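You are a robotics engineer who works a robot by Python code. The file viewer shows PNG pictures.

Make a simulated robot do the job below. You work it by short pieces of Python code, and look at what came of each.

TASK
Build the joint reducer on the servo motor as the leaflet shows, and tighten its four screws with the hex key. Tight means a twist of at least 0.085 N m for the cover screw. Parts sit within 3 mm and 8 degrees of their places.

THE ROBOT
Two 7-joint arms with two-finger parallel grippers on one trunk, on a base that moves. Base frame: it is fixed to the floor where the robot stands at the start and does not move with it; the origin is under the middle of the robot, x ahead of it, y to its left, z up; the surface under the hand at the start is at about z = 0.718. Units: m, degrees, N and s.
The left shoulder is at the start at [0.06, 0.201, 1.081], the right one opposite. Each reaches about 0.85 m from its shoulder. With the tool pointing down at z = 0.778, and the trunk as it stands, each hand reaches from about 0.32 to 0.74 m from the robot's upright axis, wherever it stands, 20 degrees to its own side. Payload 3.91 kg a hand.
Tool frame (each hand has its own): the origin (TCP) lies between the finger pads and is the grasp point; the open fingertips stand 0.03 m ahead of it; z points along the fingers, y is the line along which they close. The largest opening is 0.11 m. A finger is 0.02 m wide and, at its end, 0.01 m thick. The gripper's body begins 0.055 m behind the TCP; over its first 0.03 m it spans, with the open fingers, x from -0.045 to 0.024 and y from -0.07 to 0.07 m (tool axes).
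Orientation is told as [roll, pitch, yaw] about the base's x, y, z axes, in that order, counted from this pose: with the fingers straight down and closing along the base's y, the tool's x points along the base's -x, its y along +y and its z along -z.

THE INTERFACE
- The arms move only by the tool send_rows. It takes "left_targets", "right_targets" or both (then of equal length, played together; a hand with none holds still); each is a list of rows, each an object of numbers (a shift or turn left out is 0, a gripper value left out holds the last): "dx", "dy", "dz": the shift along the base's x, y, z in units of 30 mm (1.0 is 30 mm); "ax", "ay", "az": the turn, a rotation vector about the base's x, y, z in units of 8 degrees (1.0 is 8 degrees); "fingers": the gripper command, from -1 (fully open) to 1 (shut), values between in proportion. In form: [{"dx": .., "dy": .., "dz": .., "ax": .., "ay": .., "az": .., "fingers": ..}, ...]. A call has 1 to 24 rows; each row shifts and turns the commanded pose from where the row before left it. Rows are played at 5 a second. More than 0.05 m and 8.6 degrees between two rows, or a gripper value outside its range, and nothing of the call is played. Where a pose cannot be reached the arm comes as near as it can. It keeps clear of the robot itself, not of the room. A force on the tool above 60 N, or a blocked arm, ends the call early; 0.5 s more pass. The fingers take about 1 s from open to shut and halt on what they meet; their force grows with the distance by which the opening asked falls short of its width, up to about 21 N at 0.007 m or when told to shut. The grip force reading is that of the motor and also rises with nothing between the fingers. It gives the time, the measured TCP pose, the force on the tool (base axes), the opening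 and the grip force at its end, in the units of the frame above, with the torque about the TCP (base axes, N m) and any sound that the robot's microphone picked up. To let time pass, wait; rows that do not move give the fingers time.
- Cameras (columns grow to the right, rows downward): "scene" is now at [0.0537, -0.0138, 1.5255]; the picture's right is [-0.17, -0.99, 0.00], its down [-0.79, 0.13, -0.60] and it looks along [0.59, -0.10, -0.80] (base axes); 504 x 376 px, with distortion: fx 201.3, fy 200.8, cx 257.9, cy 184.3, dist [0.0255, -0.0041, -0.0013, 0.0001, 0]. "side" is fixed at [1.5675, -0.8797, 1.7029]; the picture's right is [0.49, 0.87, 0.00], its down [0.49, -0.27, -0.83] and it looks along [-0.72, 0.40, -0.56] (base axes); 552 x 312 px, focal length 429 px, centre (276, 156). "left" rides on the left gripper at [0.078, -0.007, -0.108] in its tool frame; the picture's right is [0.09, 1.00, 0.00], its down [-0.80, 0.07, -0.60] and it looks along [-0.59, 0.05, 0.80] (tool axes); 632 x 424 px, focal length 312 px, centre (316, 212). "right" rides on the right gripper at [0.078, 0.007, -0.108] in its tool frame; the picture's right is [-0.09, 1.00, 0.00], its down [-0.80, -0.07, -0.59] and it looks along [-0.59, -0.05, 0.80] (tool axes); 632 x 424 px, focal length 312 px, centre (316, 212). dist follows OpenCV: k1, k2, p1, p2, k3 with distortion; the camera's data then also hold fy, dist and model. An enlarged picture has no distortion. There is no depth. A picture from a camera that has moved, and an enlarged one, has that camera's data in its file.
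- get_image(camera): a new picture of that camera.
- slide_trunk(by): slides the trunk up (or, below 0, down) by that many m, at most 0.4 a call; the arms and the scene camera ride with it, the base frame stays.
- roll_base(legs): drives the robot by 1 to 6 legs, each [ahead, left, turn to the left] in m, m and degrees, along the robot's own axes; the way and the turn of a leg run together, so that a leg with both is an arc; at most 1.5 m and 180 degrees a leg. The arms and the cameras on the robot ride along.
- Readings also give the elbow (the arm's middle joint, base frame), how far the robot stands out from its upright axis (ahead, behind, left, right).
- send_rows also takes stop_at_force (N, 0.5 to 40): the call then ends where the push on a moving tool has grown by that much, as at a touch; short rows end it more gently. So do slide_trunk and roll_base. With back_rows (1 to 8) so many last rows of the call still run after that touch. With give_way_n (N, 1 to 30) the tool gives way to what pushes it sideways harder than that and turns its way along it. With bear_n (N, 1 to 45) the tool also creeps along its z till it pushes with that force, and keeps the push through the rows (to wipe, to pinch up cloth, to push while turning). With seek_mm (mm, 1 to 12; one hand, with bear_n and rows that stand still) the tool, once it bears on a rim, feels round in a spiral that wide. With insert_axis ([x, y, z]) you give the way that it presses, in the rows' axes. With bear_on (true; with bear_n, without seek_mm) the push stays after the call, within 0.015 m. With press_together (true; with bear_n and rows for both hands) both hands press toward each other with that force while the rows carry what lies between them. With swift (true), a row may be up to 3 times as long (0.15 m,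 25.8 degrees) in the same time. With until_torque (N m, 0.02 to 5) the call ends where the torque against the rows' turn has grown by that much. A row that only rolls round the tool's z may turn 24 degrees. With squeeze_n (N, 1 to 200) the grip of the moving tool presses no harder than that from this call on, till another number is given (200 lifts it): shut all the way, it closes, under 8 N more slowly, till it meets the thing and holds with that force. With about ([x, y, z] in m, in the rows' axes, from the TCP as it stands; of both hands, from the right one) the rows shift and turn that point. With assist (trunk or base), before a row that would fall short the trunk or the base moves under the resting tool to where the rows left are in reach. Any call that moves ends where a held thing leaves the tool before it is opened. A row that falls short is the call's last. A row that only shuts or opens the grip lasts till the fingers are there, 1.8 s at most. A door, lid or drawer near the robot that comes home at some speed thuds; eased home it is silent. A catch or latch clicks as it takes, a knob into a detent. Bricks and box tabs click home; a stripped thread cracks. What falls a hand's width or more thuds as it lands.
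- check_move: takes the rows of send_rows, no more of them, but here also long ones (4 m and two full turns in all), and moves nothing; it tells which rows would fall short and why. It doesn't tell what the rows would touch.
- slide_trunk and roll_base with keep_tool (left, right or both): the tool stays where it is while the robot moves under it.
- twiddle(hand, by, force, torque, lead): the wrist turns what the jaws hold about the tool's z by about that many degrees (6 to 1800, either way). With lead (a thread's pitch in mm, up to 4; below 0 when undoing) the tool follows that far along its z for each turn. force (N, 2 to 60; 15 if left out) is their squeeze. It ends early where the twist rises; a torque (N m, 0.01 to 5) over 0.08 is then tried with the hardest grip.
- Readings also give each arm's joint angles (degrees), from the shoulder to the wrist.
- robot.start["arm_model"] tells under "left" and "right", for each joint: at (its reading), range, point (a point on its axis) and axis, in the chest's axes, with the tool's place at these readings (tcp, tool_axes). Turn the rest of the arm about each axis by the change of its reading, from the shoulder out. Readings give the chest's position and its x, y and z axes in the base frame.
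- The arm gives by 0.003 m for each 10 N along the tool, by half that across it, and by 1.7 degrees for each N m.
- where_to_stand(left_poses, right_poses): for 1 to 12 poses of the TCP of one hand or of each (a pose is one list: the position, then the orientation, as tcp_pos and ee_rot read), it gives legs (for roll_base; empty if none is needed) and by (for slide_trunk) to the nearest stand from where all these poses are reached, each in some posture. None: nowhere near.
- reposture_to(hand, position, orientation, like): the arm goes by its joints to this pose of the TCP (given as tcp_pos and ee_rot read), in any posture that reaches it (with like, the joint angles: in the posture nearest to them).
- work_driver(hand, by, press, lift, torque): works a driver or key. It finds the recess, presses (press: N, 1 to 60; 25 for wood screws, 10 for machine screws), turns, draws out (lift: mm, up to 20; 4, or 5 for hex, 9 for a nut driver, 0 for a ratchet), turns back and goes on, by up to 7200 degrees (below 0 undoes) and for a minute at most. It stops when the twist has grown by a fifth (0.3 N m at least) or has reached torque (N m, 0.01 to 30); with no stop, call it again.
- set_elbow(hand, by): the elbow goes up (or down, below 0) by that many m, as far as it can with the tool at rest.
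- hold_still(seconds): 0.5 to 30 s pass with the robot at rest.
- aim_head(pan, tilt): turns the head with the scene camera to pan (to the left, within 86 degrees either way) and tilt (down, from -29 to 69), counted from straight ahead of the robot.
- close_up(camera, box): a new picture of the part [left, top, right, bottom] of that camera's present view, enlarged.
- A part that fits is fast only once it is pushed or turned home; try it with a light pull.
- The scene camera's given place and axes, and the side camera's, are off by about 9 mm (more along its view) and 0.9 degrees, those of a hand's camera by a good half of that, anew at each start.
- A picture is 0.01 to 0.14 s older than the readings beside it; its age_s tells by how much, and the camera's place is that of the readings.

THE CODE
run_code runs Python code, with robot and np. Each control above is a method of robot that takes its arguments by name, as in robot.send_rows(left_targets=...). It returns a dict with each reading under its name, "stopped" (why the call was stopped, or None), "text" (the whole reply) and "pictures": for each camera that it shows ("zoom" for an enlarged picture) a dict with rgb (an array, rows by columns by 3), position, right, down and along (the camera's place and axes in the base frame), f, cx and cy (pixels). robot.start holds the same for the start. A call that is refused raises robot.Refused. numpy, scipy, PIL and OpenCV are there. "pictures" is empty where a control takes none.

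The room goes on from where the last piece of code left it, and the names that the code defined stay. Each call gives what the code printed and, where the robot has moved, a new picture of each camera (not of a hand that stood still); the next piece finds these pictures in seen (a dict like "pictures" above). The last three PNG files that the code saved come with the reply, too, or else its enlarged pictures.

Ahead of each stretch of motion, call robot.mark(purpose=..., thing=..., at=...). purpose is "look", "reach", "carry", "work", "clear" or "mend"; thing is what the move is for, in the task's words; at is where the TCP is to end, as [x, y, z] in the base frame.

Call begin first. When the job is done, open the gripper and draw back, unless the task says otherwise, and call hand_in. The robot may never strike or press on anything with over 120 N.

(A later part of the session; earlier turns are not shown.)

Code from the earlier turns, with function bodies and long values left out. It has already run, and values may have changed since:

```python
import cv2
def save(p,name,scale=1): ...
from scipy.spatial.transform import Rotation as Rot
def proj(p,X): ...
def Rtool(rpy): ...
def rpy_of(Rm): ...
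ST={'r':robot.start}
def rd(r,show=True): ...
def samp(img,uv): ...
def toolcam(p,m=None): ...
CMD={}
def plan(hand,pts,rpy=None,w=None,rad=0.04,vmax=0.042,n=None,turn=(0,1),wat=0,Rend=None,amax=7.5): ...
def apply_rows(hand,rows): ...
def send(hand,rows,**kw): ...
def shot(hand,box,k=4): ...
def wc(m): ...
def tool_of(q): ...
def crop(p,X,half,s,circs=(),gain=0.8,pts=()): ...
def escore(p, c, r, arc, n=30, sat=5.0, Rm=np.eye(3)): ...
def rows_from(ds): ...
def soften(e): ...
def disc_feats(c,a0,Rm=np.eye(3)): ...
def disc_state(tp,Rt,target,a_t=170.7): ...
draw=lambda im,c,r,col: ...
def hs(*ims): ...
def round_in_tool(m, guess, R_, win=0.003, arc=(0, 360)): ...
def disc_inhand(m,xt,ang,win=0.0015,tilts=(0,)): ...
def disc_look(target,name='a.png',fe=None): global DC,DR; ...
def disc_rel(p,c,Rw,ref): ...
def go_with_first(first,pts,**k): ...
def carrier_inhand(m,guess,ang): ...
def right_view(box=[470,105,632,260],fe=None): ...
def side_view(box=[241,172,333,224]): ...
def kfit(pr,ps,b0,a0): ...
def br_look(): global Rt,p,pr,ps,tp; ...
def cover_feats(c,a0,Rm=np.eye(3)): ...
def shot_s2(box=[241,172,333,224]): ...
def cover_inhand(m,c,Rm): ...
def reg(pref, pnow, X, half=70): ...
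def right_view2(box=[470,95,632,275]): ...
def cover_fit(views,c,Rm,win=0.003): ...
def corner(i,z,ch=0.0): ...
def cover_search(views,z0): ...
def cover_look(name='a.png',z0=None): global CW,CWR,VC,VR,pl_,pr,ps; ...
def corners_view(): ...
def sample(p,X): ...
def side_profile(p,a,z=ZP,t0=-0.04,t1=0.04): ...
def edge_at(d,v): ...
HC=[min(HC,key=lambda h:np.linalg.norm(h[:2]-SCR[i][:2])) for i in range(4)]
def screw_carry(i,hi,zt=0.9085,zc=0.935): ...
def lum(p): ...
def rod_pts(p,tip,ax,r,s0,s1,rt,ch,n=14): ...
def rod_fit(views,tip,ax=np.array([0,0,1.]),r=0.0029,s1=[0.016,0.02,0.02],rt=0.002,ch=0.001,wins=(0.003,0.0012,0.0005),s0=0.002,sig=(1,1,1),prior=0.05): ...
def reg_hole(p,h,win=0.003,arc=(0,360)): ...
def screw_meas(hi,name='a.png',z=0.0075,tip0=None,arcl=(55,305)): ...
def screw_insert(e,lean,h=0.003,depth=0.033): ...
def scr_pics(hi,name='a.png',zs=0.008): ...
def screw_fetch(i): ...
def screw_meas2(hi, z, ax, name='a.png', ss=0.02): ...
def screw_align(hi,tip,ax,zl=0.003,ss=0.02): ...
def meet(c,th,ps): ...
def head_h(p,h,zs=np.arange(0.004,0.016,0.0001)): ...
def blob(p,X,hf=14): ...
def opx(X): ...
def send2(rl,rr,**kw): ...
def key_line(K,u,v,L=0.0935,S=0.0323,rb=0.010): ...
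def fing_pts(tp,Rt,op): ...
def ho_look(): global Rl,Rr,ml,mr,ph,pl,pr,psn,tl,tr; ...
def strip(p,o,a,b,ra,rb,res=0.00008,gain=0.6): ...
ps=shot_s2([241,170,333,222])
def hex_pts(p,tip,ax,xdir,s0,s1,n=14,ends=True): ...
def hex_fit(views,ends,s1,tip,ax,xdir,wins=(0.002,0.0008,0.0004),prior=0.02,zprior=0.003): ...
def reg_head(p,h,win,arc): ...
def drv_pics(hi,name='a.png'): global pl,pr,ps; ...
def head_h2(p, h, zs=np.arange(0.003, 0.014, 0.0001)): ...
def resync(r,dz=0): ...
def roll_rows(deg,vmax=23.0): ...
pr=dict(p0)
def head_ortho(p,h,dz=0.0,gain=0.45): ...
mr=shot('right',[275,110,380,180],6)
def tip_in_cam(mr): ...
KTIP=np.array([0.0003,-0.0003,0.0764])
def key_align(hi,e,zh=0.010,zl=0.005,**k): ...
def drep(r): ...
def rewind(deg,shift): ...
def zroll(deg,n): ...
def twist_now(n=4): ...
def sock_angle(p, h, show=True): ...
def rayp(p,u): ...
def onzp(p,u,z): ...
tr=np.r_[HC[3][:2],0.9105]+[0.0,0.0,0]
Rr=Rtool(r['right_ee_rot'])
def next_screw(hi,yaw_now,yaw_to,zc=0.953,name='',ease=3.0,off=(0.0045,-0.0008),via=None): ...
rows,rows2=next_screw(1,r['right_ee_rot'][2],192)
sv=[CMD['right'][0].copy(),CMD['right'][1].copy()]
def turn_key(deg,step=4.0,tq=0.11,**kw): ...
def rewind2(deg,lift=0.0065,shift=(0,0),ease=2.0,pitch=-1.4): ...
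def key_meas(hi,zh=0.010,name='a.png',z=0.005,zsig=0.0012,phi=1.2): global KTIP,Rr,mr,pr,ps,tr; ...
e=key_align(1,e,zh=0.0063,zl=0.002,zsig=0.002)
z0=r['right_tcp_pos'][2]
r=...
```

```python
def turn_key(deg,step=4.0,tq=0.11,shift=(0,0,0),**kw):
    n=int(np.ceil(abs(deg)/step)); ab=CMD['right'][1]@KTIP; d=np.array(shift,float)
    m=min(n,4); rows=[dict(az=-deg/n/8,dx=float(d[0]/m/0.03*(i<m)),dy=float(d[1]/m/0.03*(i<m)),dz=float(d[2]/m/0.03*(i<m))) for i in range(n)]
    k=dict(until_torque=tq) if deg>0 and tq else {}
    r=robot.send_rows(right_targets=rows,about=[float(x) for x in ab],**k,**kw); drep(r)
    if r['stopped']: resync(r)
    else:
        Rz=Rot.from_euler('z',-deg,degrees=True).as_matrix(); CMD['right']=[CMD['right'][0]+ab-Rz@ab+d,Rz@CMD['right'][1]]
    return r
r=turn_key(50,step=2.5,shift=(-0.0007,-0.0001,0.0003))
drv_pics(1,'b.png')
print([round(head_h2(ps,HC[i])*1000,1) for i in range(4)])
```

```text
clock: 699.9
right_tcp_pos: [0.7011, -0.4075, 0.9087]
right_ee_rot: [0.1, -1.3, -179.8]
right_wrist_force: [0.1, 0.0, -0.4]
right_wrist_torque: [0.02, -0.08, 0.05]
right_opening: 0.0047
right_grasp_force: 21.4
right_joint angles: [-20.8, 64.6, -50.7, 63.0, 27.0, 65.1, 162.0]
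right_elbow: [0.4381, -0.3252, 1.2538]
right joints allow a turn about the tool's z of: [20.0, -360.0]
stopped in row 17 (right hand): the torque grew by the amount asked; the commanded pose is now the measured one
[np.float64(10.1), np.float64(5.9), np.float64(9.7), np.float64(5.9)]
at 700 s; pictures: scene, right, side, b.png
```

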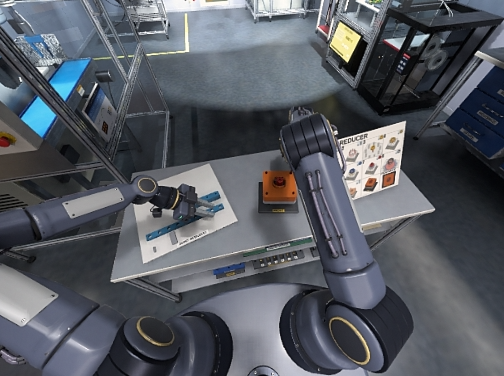

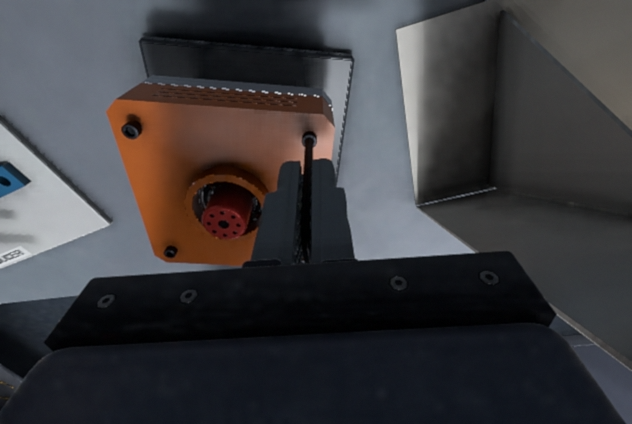

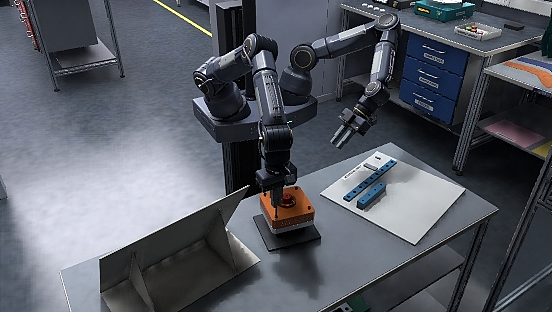

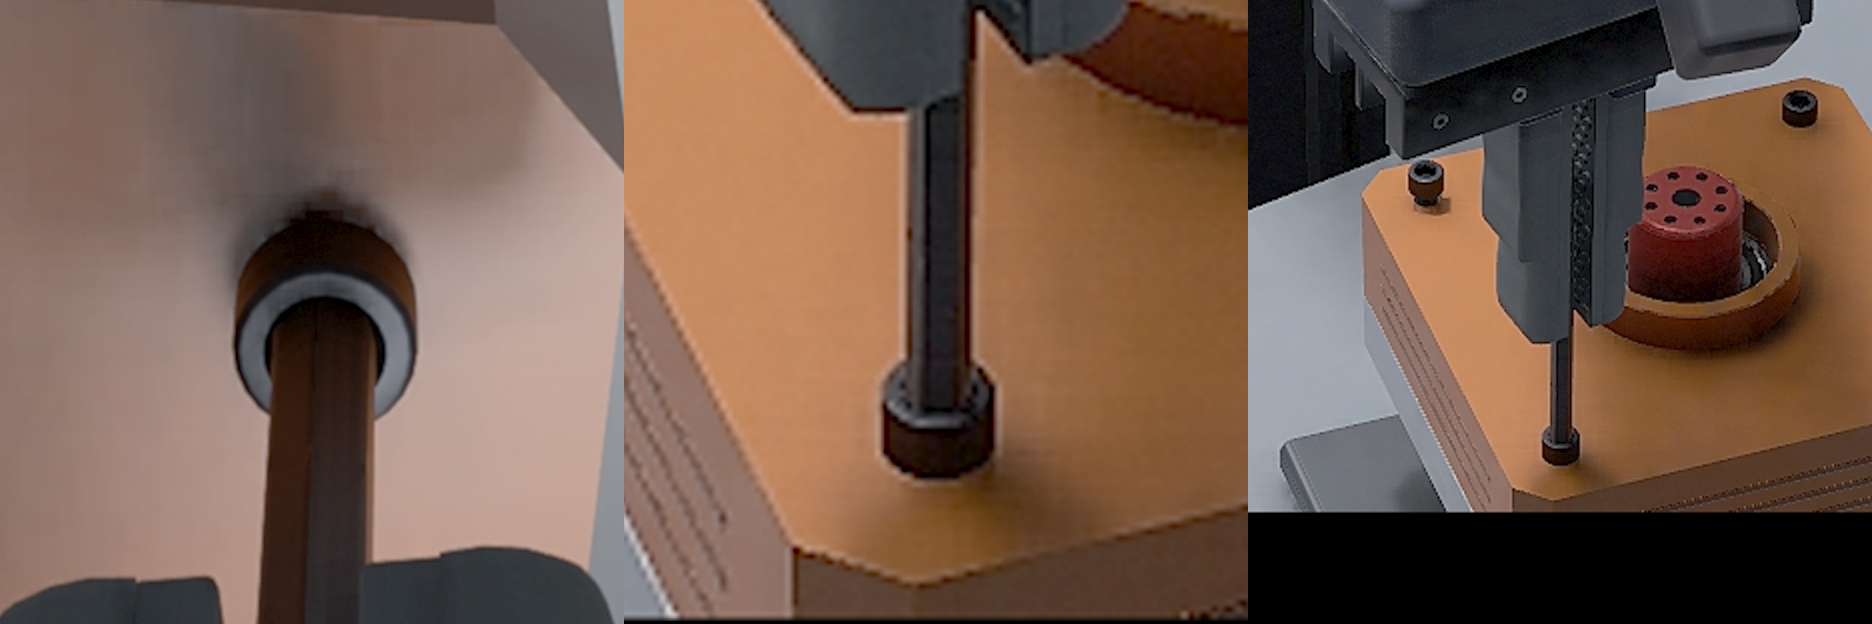

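```python
def prove(step=1.2,need=0.115,nmax=6):
    global r
    y0=r['right_ee_rot'][2]
    for k in range(nmax):
        r=robot.send_rows(right_targets=zroll(step,1)); apply_rows('right',zroll(step,1)); t1=-np.array(r['right_wrist_torque'])@CMD['right'][1][:,2]
        q=robot.hold_still(seconds=0.5); t2=-np.array(q['right_wrist_torque'])@CMD['right'][1][:,2]
        print(k,'rolled %.1f'%((y0-q['right_ee_rot'][2]+180)%360-180),'twist %.3f %.3f'%(t1,t2),'open',q['right_opening'],'F',q['right_wrist_force'],[l for l in q['text'].split('\n')+r['text'].split('\n') if not l.startswith(('clock','left_','right','trunk','robot x','stands','chest','head pan'))])
        if (t1+t2)/2>need: break
    r=q; rd(r,False)
prove(); drv_pics(1,'b.png')
```

```text
0 rolled 1.1 twist 0.141 0.112 open 0.0047 F [0.0, -0.2, -1.6] []
at 701 s; pictures: scene, side, b.png
```

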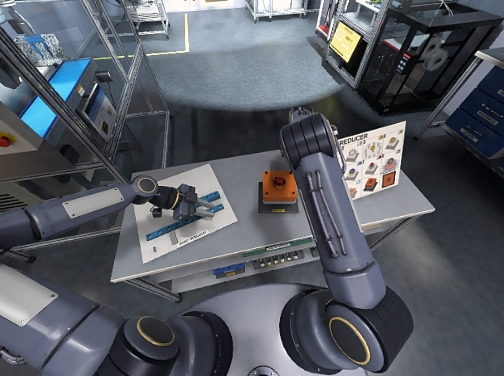

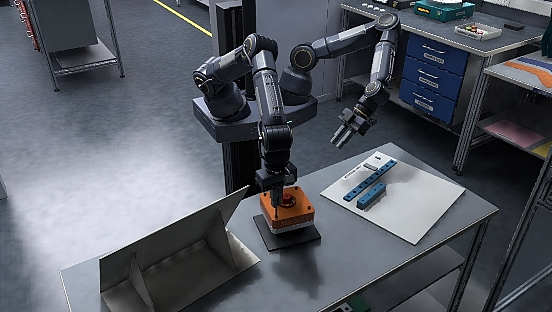

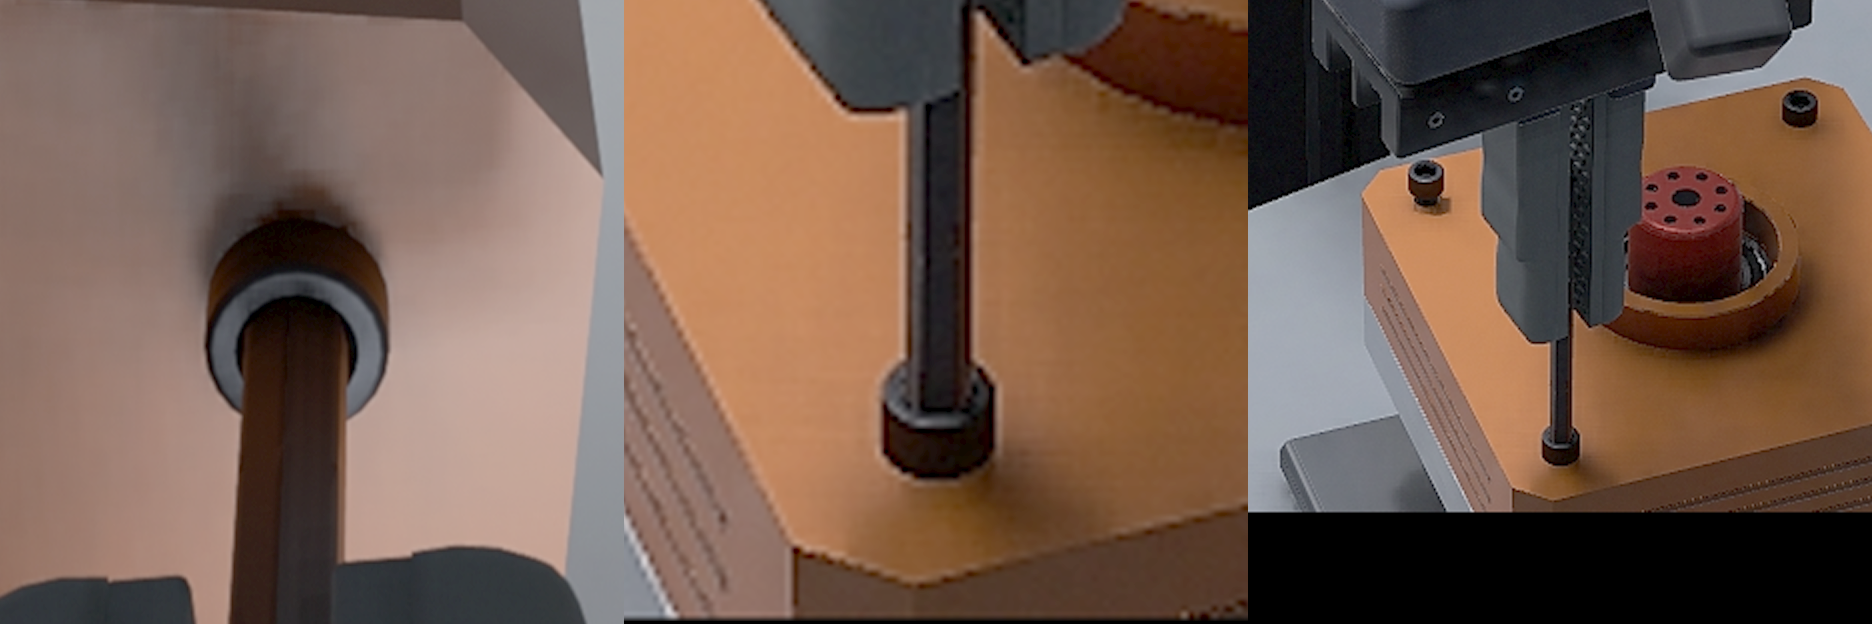

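```python
t_,T_,r=twist_now(3); print(t_,T_)
assert t_>0.1
resync(r)
def to_screw(hi,yaw_now,yaw_to,zc,off,ease=3.0,zt=0.9225):
    sv=[CMD['right'][0].copy(),CMD['right'][1].copy()]
    first=zroll(-ease,1)+rows_from([[0,0,0.003]]); apply_rows('right',first); c0=CMD['right'][0].copy()
    R1=Rtool([0,0,yaw_to]); tgt=np.r_[HC[hi][:2]-off-(R1@KTIP)[:2],zt]; y1=yaw_now+ease+34
    rows=first+plan('right',[[c0[0],c0[1],zc],[tgt[0],tgt[1],zc],tgt],rpy=[0,0,y1],rad=[0.012,0.01,0],vmax=0.034,turn=(0.2,1),amax=8.3)
    CMD['right']=sv; rest=yaw_to-y1; n=int(np.ceil(rest/23.5+0.5)); rows+=[dict(az=rest/(n-0.5)/8)]*(n-1)+[dict(az=rest/(n-0.5)/16)]
    return rows
rows=to_screw(0,r['right_ee_rot'][2]-360*(r['right_ee_rot'][2]>0),162,0.934,(0.004,0.0)); print(len(rows))
print(robot.check_move(right_targets=rows[:24])['text'])
sv=[CMD['right'][0].copy(),CMD['right'][1].copy()]
for row in rows[:12]:
    apply_rows('right',[row]); print((CMD['right'][0]+CMD['right'][1]@KTIP).round(4),rpy_of(CMD['right'][1]).round(1))
CMD['right']=sv
save(np.zeros((8,8,3),np.uint8),'a.png')
```

```text
0.06770439704715718 [-0.05 -0.08 -0.07]
Traceback (most recent call last):
  File "code182", line 2, in <module>
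    assert t_>0.1
           ^^^^^^
AssertionError
at 702 s; pictures: scene, side
```

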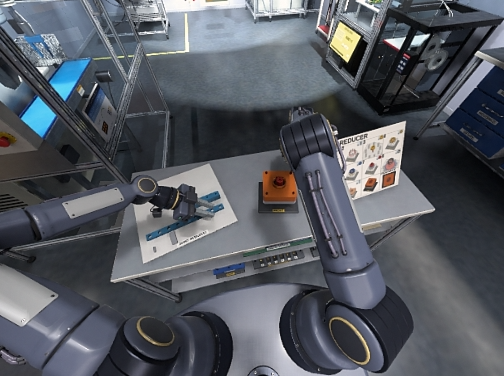

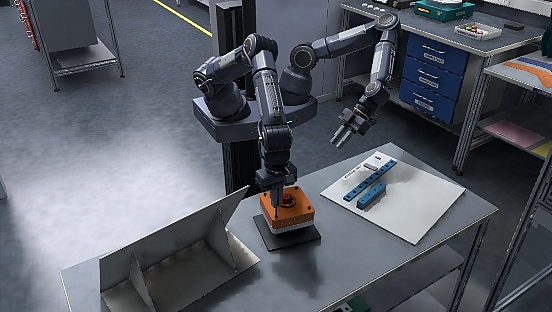

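```python
prove(step=1.0,need=0.135); drv_pics(1,'b.png')
```

```text
0 rolled 0.7 twist 0.112 0.092 open 0.0047 F [-2.9, 1.6, 1.5] []
1 rolled 2.2 twist 0.153 0.102 open 0.0047 F [-1.6, 0.4, 2.3] []
2 rolled 3.0 twist 0.131 0.180 open 0.0047 F [-2.8, -0.4, 3.3] []
at 705 s; pictures: scene, right, side, b.png
```

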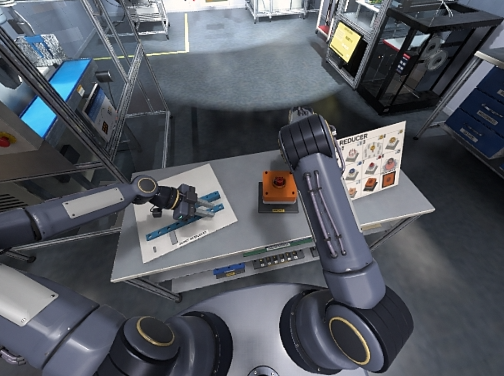

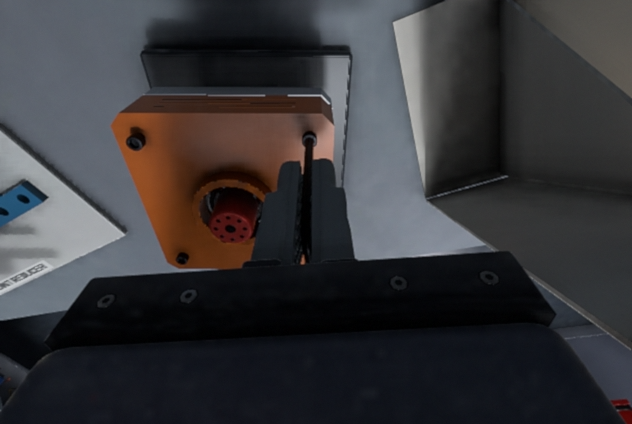

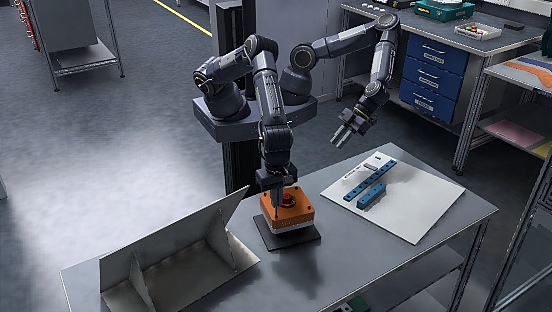

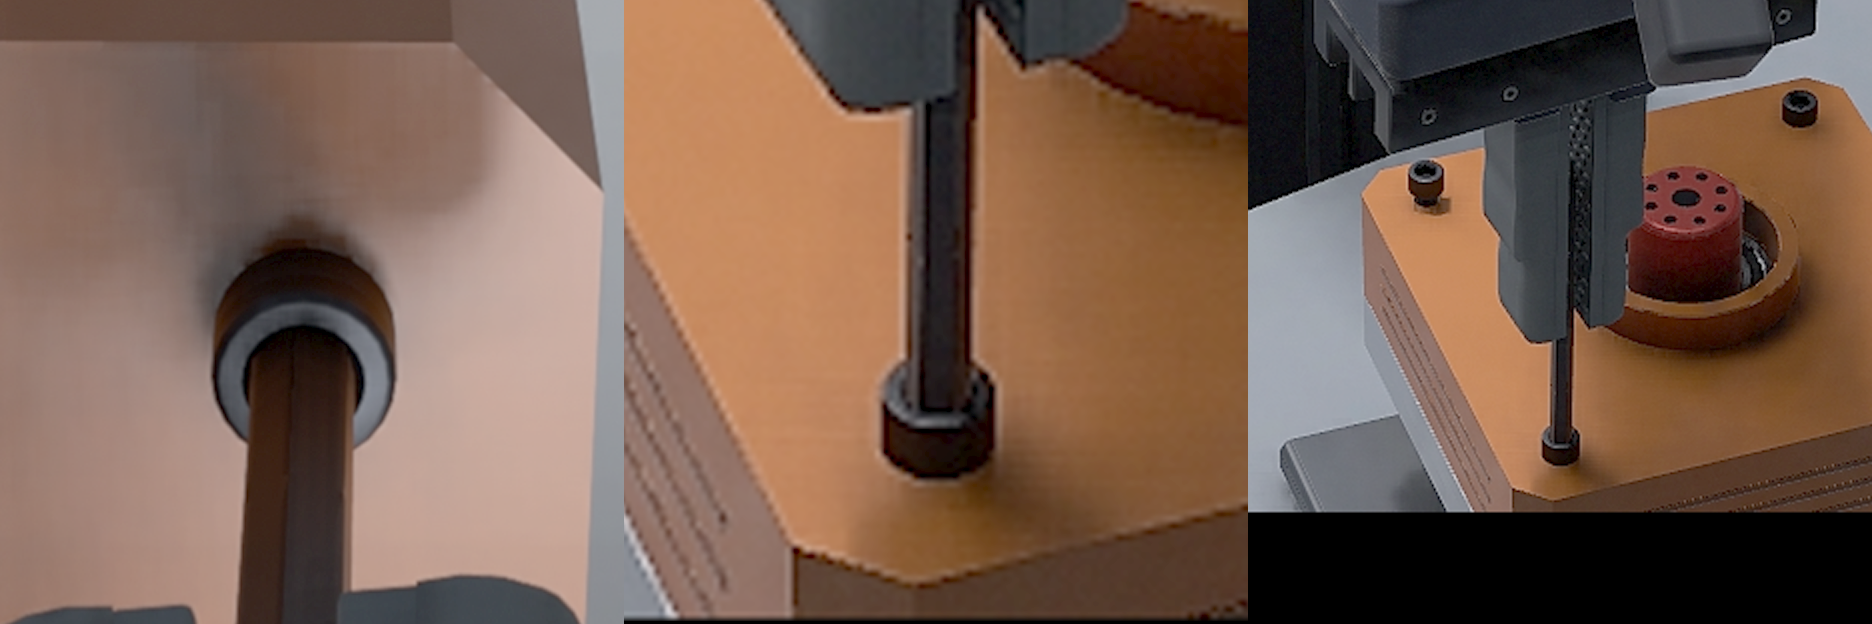

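```python
resync(r)
def to_screw(hi,yaw_now,yaw_to,zc,off,ease=4.0,zt=0.9225):
    sv=[CMD['right'][0].copy(),CMD['right'][1].copy()]
    first=zroll(-ease,1)+rows_from([[0,0,0.003]]); apply_rows('right',first); c0=CMD['right'][0].copy()
    R1=Rtool([0,0,yaw_to]); tgt=np.r_[HC[hi][:2]-off-(R1@KTIP)[:2],zt]; y1=yaw_now+ease+30
    rows=first+plan('right',[[c0[0],c0[1],zc],[tgt[0],tgt[1],zc],tgt],rpy=[0,0,y1],rad=[0.012,0.01,0],vmax=0.034,turn=(0.2,1),amax=8.3)
    CMD['right']=sv; rest=yaw_to-y1; n=int(np.ceil(rest/23.5+0.5)); rows+=[dict(az=rest/(n-0.5)/8)]*(n-1)+[dict(az=rest/(n-0.5)/16)]
    return rows
def preview(rows,n=11):
    sv=[CMD['right'][0].copy(),CMD['right'][1].copy()]; out=[]
    for row in rows[:n]:
        apply_rows('right',[row]); out.append(CMD['right'][0]+CMD['right'][1]@KTIP)
    CMD['right']=sv; return np.array(out)
yn=r['right_ee_rot'][2]; yn-=360*(yn>0)
rows=to_screw(0,yn,162,0.936,(0.004,0.0)); print(len(rows),yn); T=preview(rows); print(T.round(4))
ck=robot.check_move(right_targets=rows[:24]); print(ck['text']); assert 'every row is in reach' in ck['text'] and len(rows)<=24
assert all((np.linalg.norm((t-T[0])[:2])<0.0005) or t[2]>0.8425 for t in T)
robot.mark(purpose='carry',thing='hex key to the near right screw',at=[*map(float,HC[0][:2]),0.9225])
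r=send('right',rows); print(r['right_joint angles'])
e=key_meas(0,z=0.006,zsig=0.003)
```

```text
23 -183.9
[[ 0.7011 -0.4072  0.8323]
 [ 0.7011 -0.4072  0.8353]
 [ 0.7011 -0.4072  0.8422]
 [ 0.6947 -0.4062  0.8588]
 [ 0.6673 -0.4022  0.8596]
 [ 0.6369 -0.3977  0.8596]
 [ 0.6095 -0.3935  0.8596]
 [ 0.5938 -0.3911  0.853 ]
 [ 0.5935 -0.3909  0.8461]
 [ 0.5931 -0.3905  0.8461]
 [ 0.5924 -0.3903  0.8461]]
every row is in reach
t=710.4 right cmd [ 0.5923 -0.3919  0.9225] tcp-cmd [ 1.6 -2.3  0.2]  rot [-0.1, 0.1, 161.8] F [-0.2, 0.4, 0.6] T [0.03, 0.0, -0.01] open 0.0046 20.9 | stopped: None
    ["right joints allow a turn about the tool's z of: [360.0, -50.0]"]
[17.2, 40.6, 24.2, 94.3, -43.7, 57.0, -132.3]
tip in tool [ 0.25 -0.1  76.4 ] side reg [0.  0.2] tip-head [-0.4  -3.55  6.25] rpy [ -0.09   0.02 161.74]
at 710 s; pictures: scene, right, side, a.png
```

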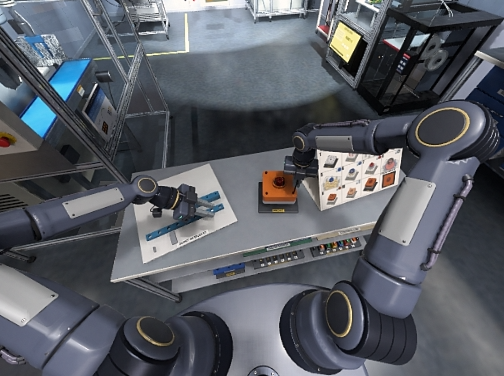

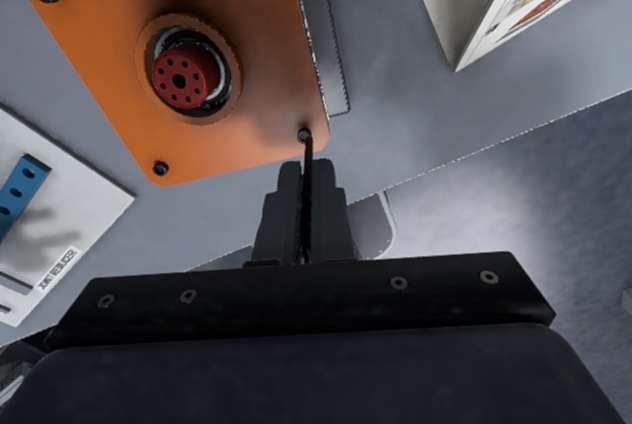

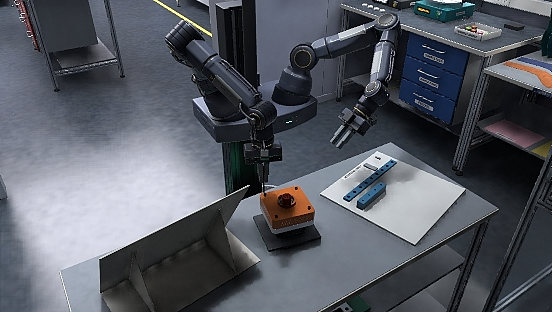

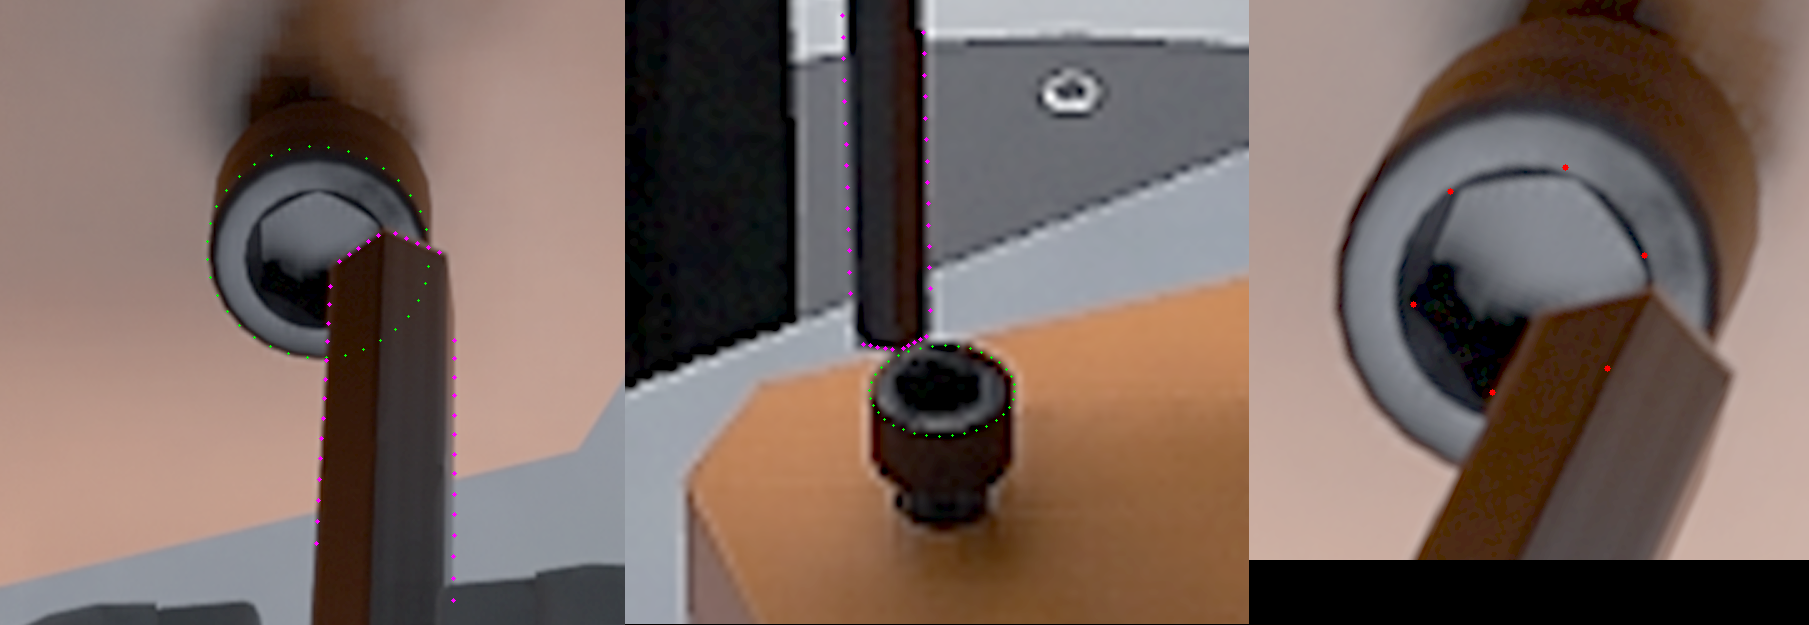

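```python
def key_center(hi,zh,e,zl=0.0028,tol=0.0008):
    for k in range(4):
        if np.linalg.norm(e[:2])<tol and e[2]<0.005: break
        e=key_align(hi,e,zh=zh,zl=max(zl,min(e[2]-0.002,0.0035)) if np.linalg.norm(e[:2])>0.002 else zl,zsig=0.002,phi=PHI)
    return e
def key_in(e,depth=0.003):
    z0=ST['r']['right_tcp_pos'][2]; d=-e[:2]*0.8; h=e[2]
    ds=[np.r_[d*0.6,-(h-0.0008)*0.5],np.r_[d*0.4,-(h-0.0008)*0.5],[0,0,-0.001],[0,0,-0.0012],[0,0,-0.0012],[0,0,-0.001],[0,0,-0.0006]]
    r=send('right',rows_from(ds)+[dict()],stop_at_force=6)
    if r['stopped']: resync(r)
    s=z0-r['right_tcp_pos'][2]-h; print('below the top by about',round(s*1000,1)); return r,s
PHI=0.4
e=key_center(0,0.010,e); assert np.linalg.norm(e[:2])<0.0009
robot.mark(purpose='work',thing='near right cover screw, with the hex key',at=[*map(float,HC[0][:2]),0.909])
r,s=key_in(e); drv_pics(0,'b.png')
```

```text
t=711.2 right cmd [ 0.5926 -0.3891  0.9198] tcp-cmd [-0.   0.1  0. ]  rot [0.0, 0.1, 161.6] F [-0.5, 0.0, -0.1] T [0.0, 0.01, 0.0] open 0.0046 20.7 | stopped: None
    ["right joints allow a turn about the tool's z of: [360.0, -50.0]"]
tip in tool [ 0.25 -0.1  76.4 ] side reg [0.  0.1] tip-head [-0.71  0.05  2.2 ] rpy [ -0.03  -0.04 161.53]
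t=713.0 right cmd [ 0.5932 -0.3892  0.9133] tcp-cmd [-0.2 -1.1  2.8]  rot [0.2, 0.1, 161.6] F [-0.7, -1.0, 4.8] T [-0.08, 0.12, 0.02] open 0.0046 20.9 | stopped: None
    ["right joints allow a turn about the tool's z of: [360.0, -50.0]"]
below the top by about 1.5
at 713 s; pictures: scene, right, side, a.png, b.png
```

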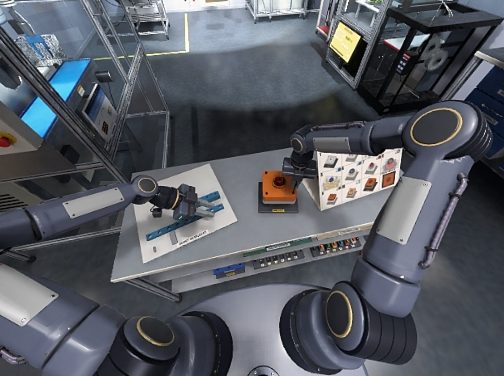

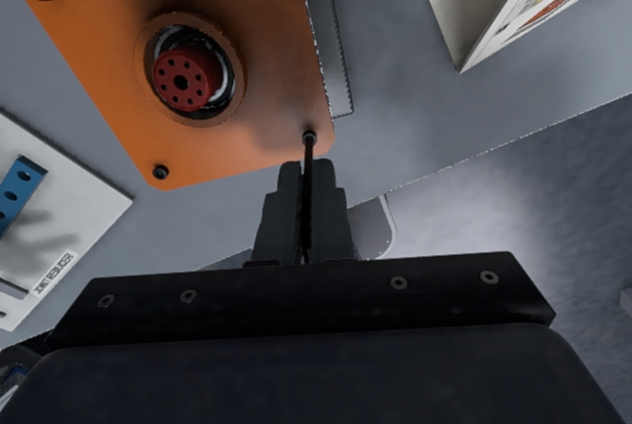

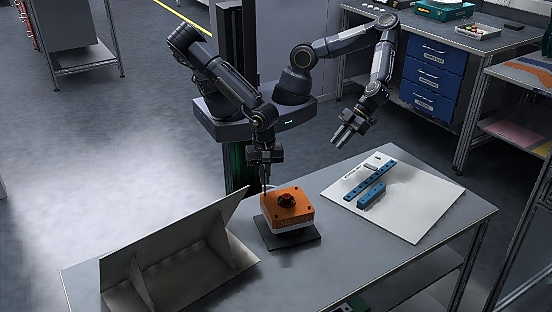

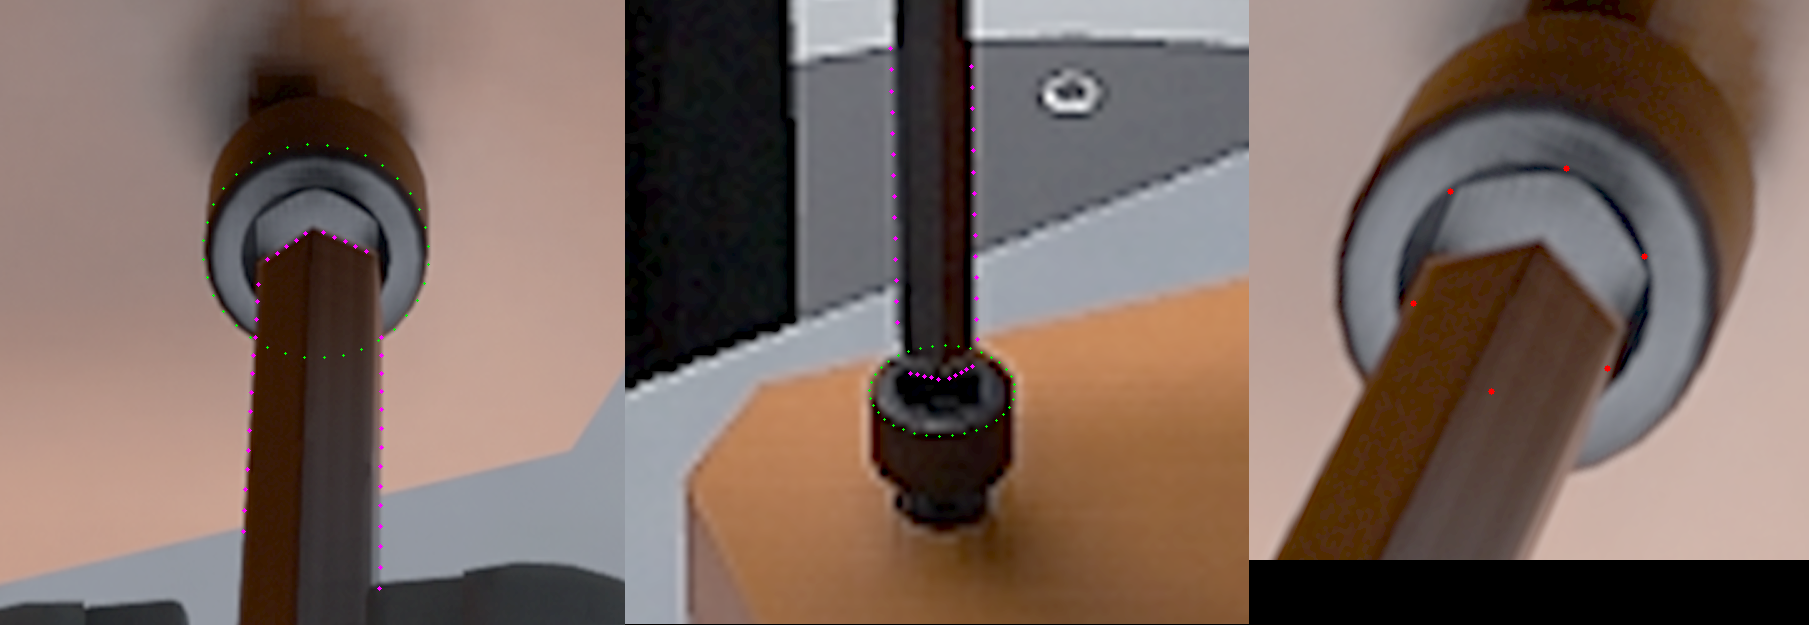

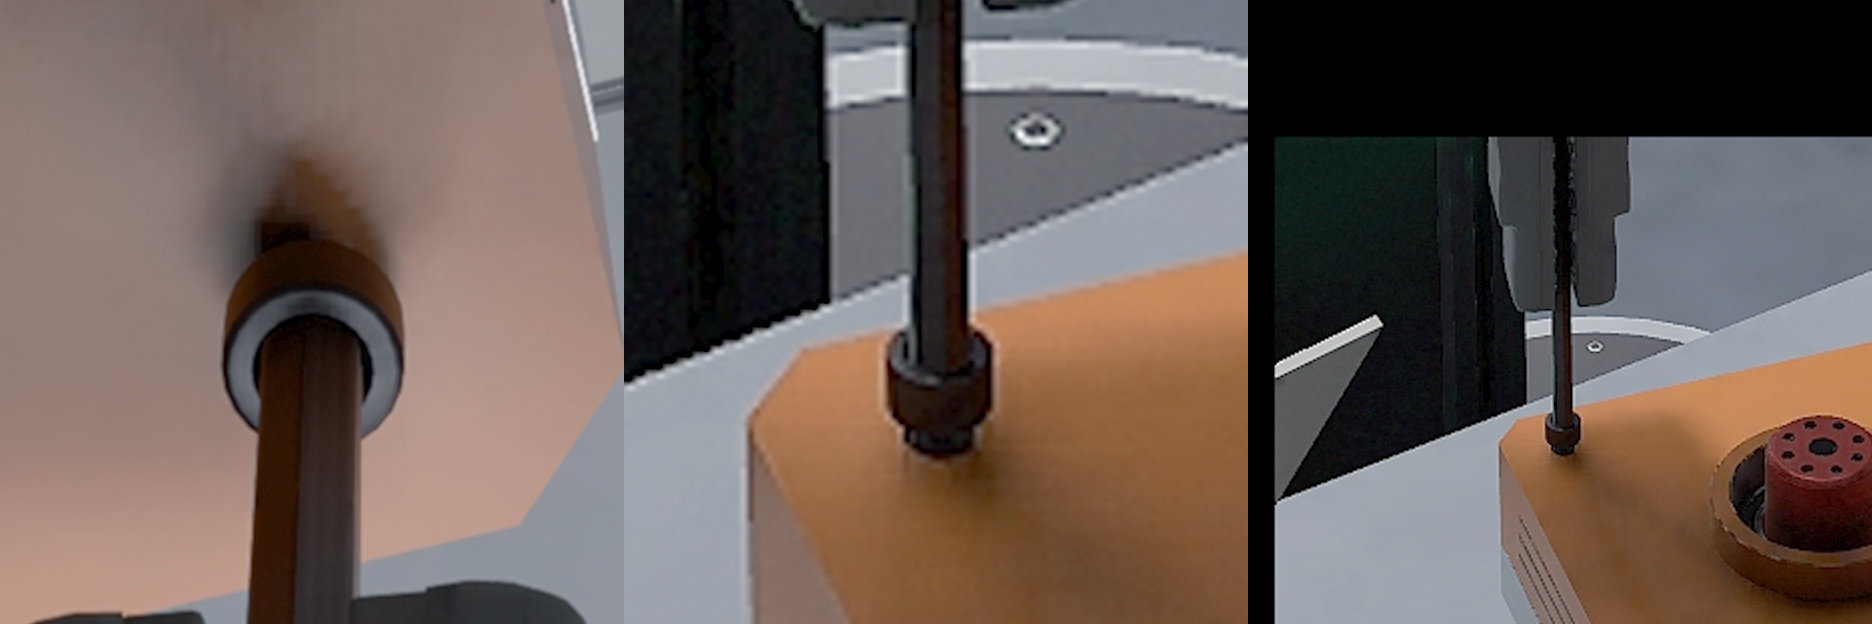

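```python
def depth_now():
    m_=shot('right',[275,110,380,180],6); tc=toolcam(m_); D=np.arange(-0.002,0.0055,0.0001); best=(-1e9,)
    for dy in(-0.0003,-0.00015,0,0.00015,0.0003):
        G=KTIP+np.c_[0*D,0*D+dy,-D]
        sc=escore(tc,G+[0,0,0.0055],0.00488,(-70,70))*1.5+escore(tc,G,0.0032,(-60,60))+escore(tc,G+[0,0,0.0004],0.00488,(85,125))+escore(tc,G+[0,0,0.0004],0.00488,(-125,-85))
        if sc.max()>best[0]: best=(sc.max(),D[sc.argmax()])
    return best[1]
def stroke(deg,step=15.0,push=6,tq=0.11):
    n=int(np.ceil(deg/step))+1; w=np.ones(n); w[0]=w[-1]=0.5; w=w/w.sum()*deg; z=CMD['right'][1][:,2]; assert n<=24
    rows=[dict(ax=float(z[0]*x/8),ay=float(z[1]*x/8),az=float(z[2]*x/8)) for x in w]
    ab=CMD['right'][1]@np.r_[KTIP[:2],0]; k=dict(about=[float(x) for x in ab]) if np.linalg.norm(ab)>0.0005 else {}
    r=robot.send_rows(right_targets=rows,bear_n=push,until_torque=tq,**k); drep(r)
    Rn=Rot.from_rotvec(z*np.radians(deg)).as_matrix()@CMD['right'][1]
    if r['stopped']: resync(r)
    else: CMD['right']=[np.r_[(CMD['right'][0]+(ab-Rn@np.r_[KTIP[:2],0])*bool(k))[:2],r['right_tcp_pos'][2]-max(r['right_wrist_force'][2],0)*0.0003],Rn]
    return r
dp=depth_now(); print('depth',round(dp*1000,1))
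assert dp>0.002
r=stroke(324)
print('depth',round(depth_now()*1000,1)); drv_pics(0,'b.png'); print([round(head_h2(ps,HC[i])*1000,1) for i in range(4)])
```

```text
depth 0.6
Traceback (most recent call last):
  File "code186", line 18, in <module>
    assert dp>0.002
           ^^^^^^^^
AssertionError
at 713 s; pictures: 1981_zoom.png
```

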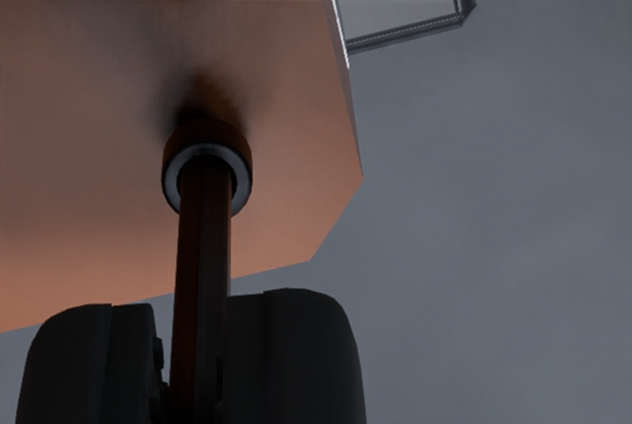

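```python
r=stroke(16,step=2.5,push=7)
print('depth',round(depth_now()*1000,1)); drv_pics(0,'b.png')
```

```text
clock: 715.0
right_tcp_pos: [0.5935, -0.3911, 0.9137]
right_ee_rot: [0.2, 0.1, 145.7]
right_wrist_force: [-2.7, -0.9, 7.1]
right_wrist_torque: [-0.07, 0.13, -0.01]
right_opening: 0.0046
right_grasp_force: 21.3
right_joint angles: [14.2, 41.4, 20.2, 94.2, -42.4, 54.9, -116.5]
right_elbow: [0.3696, -0.512, 1.2972]
right joints allow a turn about the tool's z of: [360.0, -60.0]
depth 3.3
at 715 s; pictures: scene, right, side, b.png
```

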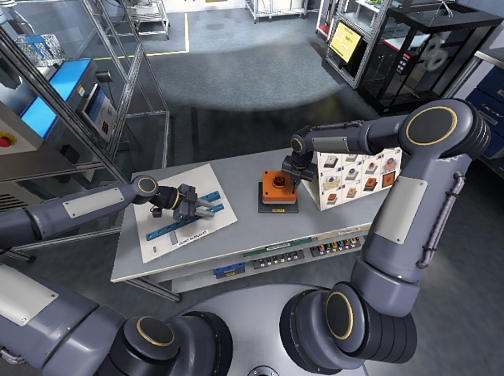

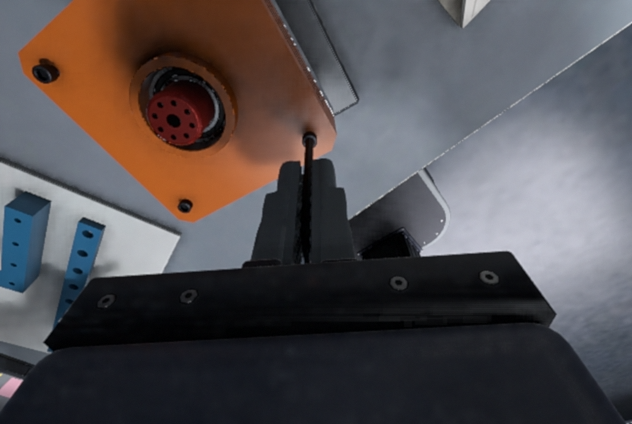

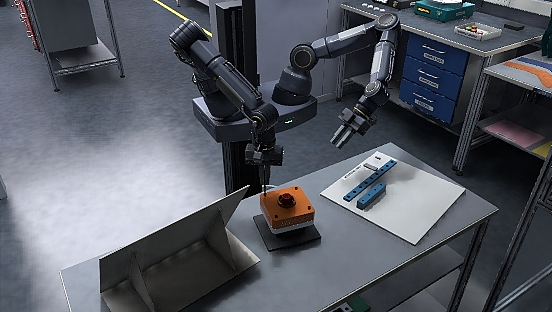

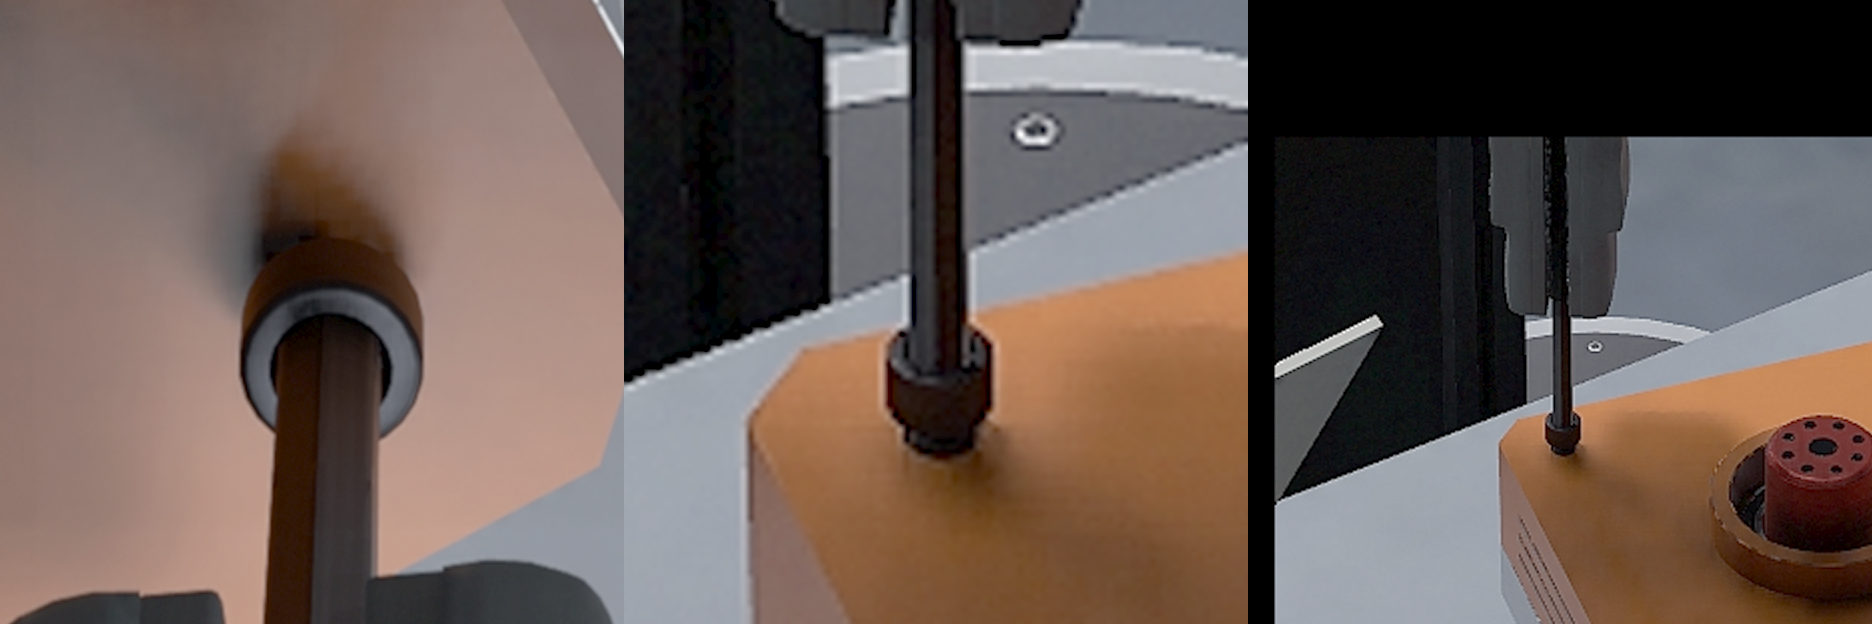

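```python
def stroke(deg,step=15.0,push=6,tq=0.11):
    n=int(np.ceil(deg/step))+1; w=np.ones(n); w[0]=w[-1]=0.5; w=w/w.sum()*deg; z=CMD['right'][1][:,2]; assert n<=24
    rows=[dict(ax=float(z[0]*x/8),ay=float(z[1]*x/8),az=float(z[2]*x/8)) for x in w]
    F=np.array(ST['r']['right_wrist_force'][:2]); sh=F*0.00014*(np.linalg.norm(F)>1.8); rows[0].update(dx=float(sh[0]/0.03),dy=float(sh[1]/0.03))
    ab=CMD['right'][1]@np.r_[KTIP[:2],0]; k=dict(about=[float(x) for x in ab]) if np.linalg.norm(ab)>0.0005 else {}
    r=robot.send_rows(right_targets=rows,bear_n=push,until_torque=tq,**k); rd(r,False)
    print('t=%.1f'%r['clock'],r['right_tcp_pos'],r['right_ee_rot'],'F',r['right_wrist_force'],'T',r['right_wrist_torque'],'J7',r['right_joint angles'][6],r['stopped'],[l for l in r['text'].split('\n') if not l.startswith(('clock','left_','right_','trunk','robot x','stands','chest','head pan'))])
    Rn=Rot.from_rotvec(z*np.radians(deg)).as_matrix()@CMD['right'][1]
    if r['stopped']: resync(r)
    else: CMD['right']=[np.r_[(CMD['right'][0]+(ab-Rn@np.r_[KTIP[:2],0])*bool(k))[:2]+sh,r['right_tcp_pos'][2]-max(r['right_wrist_force'][2],0)*0.0003],Rn]
    return r
r=stroke(311)
print('depth',round(depth_now()*1000,1)); drv_pics(0,'b.png'); print([round(head_h2(ps,HC[i])*1000,1) for i in range(4)])
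```

```text
t=719.8 [0.5927, -0.3895, 0.9127] [0.4, 0.2, -165.1] F [-0.9, -0.1, 3.1] T [0.0, 0.04, 0.0] J7 143.5 None ["right joints allow a turn about the tool's z of: [50.0, -360.0]"]
depth 4.7
[np.float64(9.4), np.float64(5.6), np.float64(9.7), np.float64(5.8)]
at 720 s; pictures: scene, right, side, b.png
```

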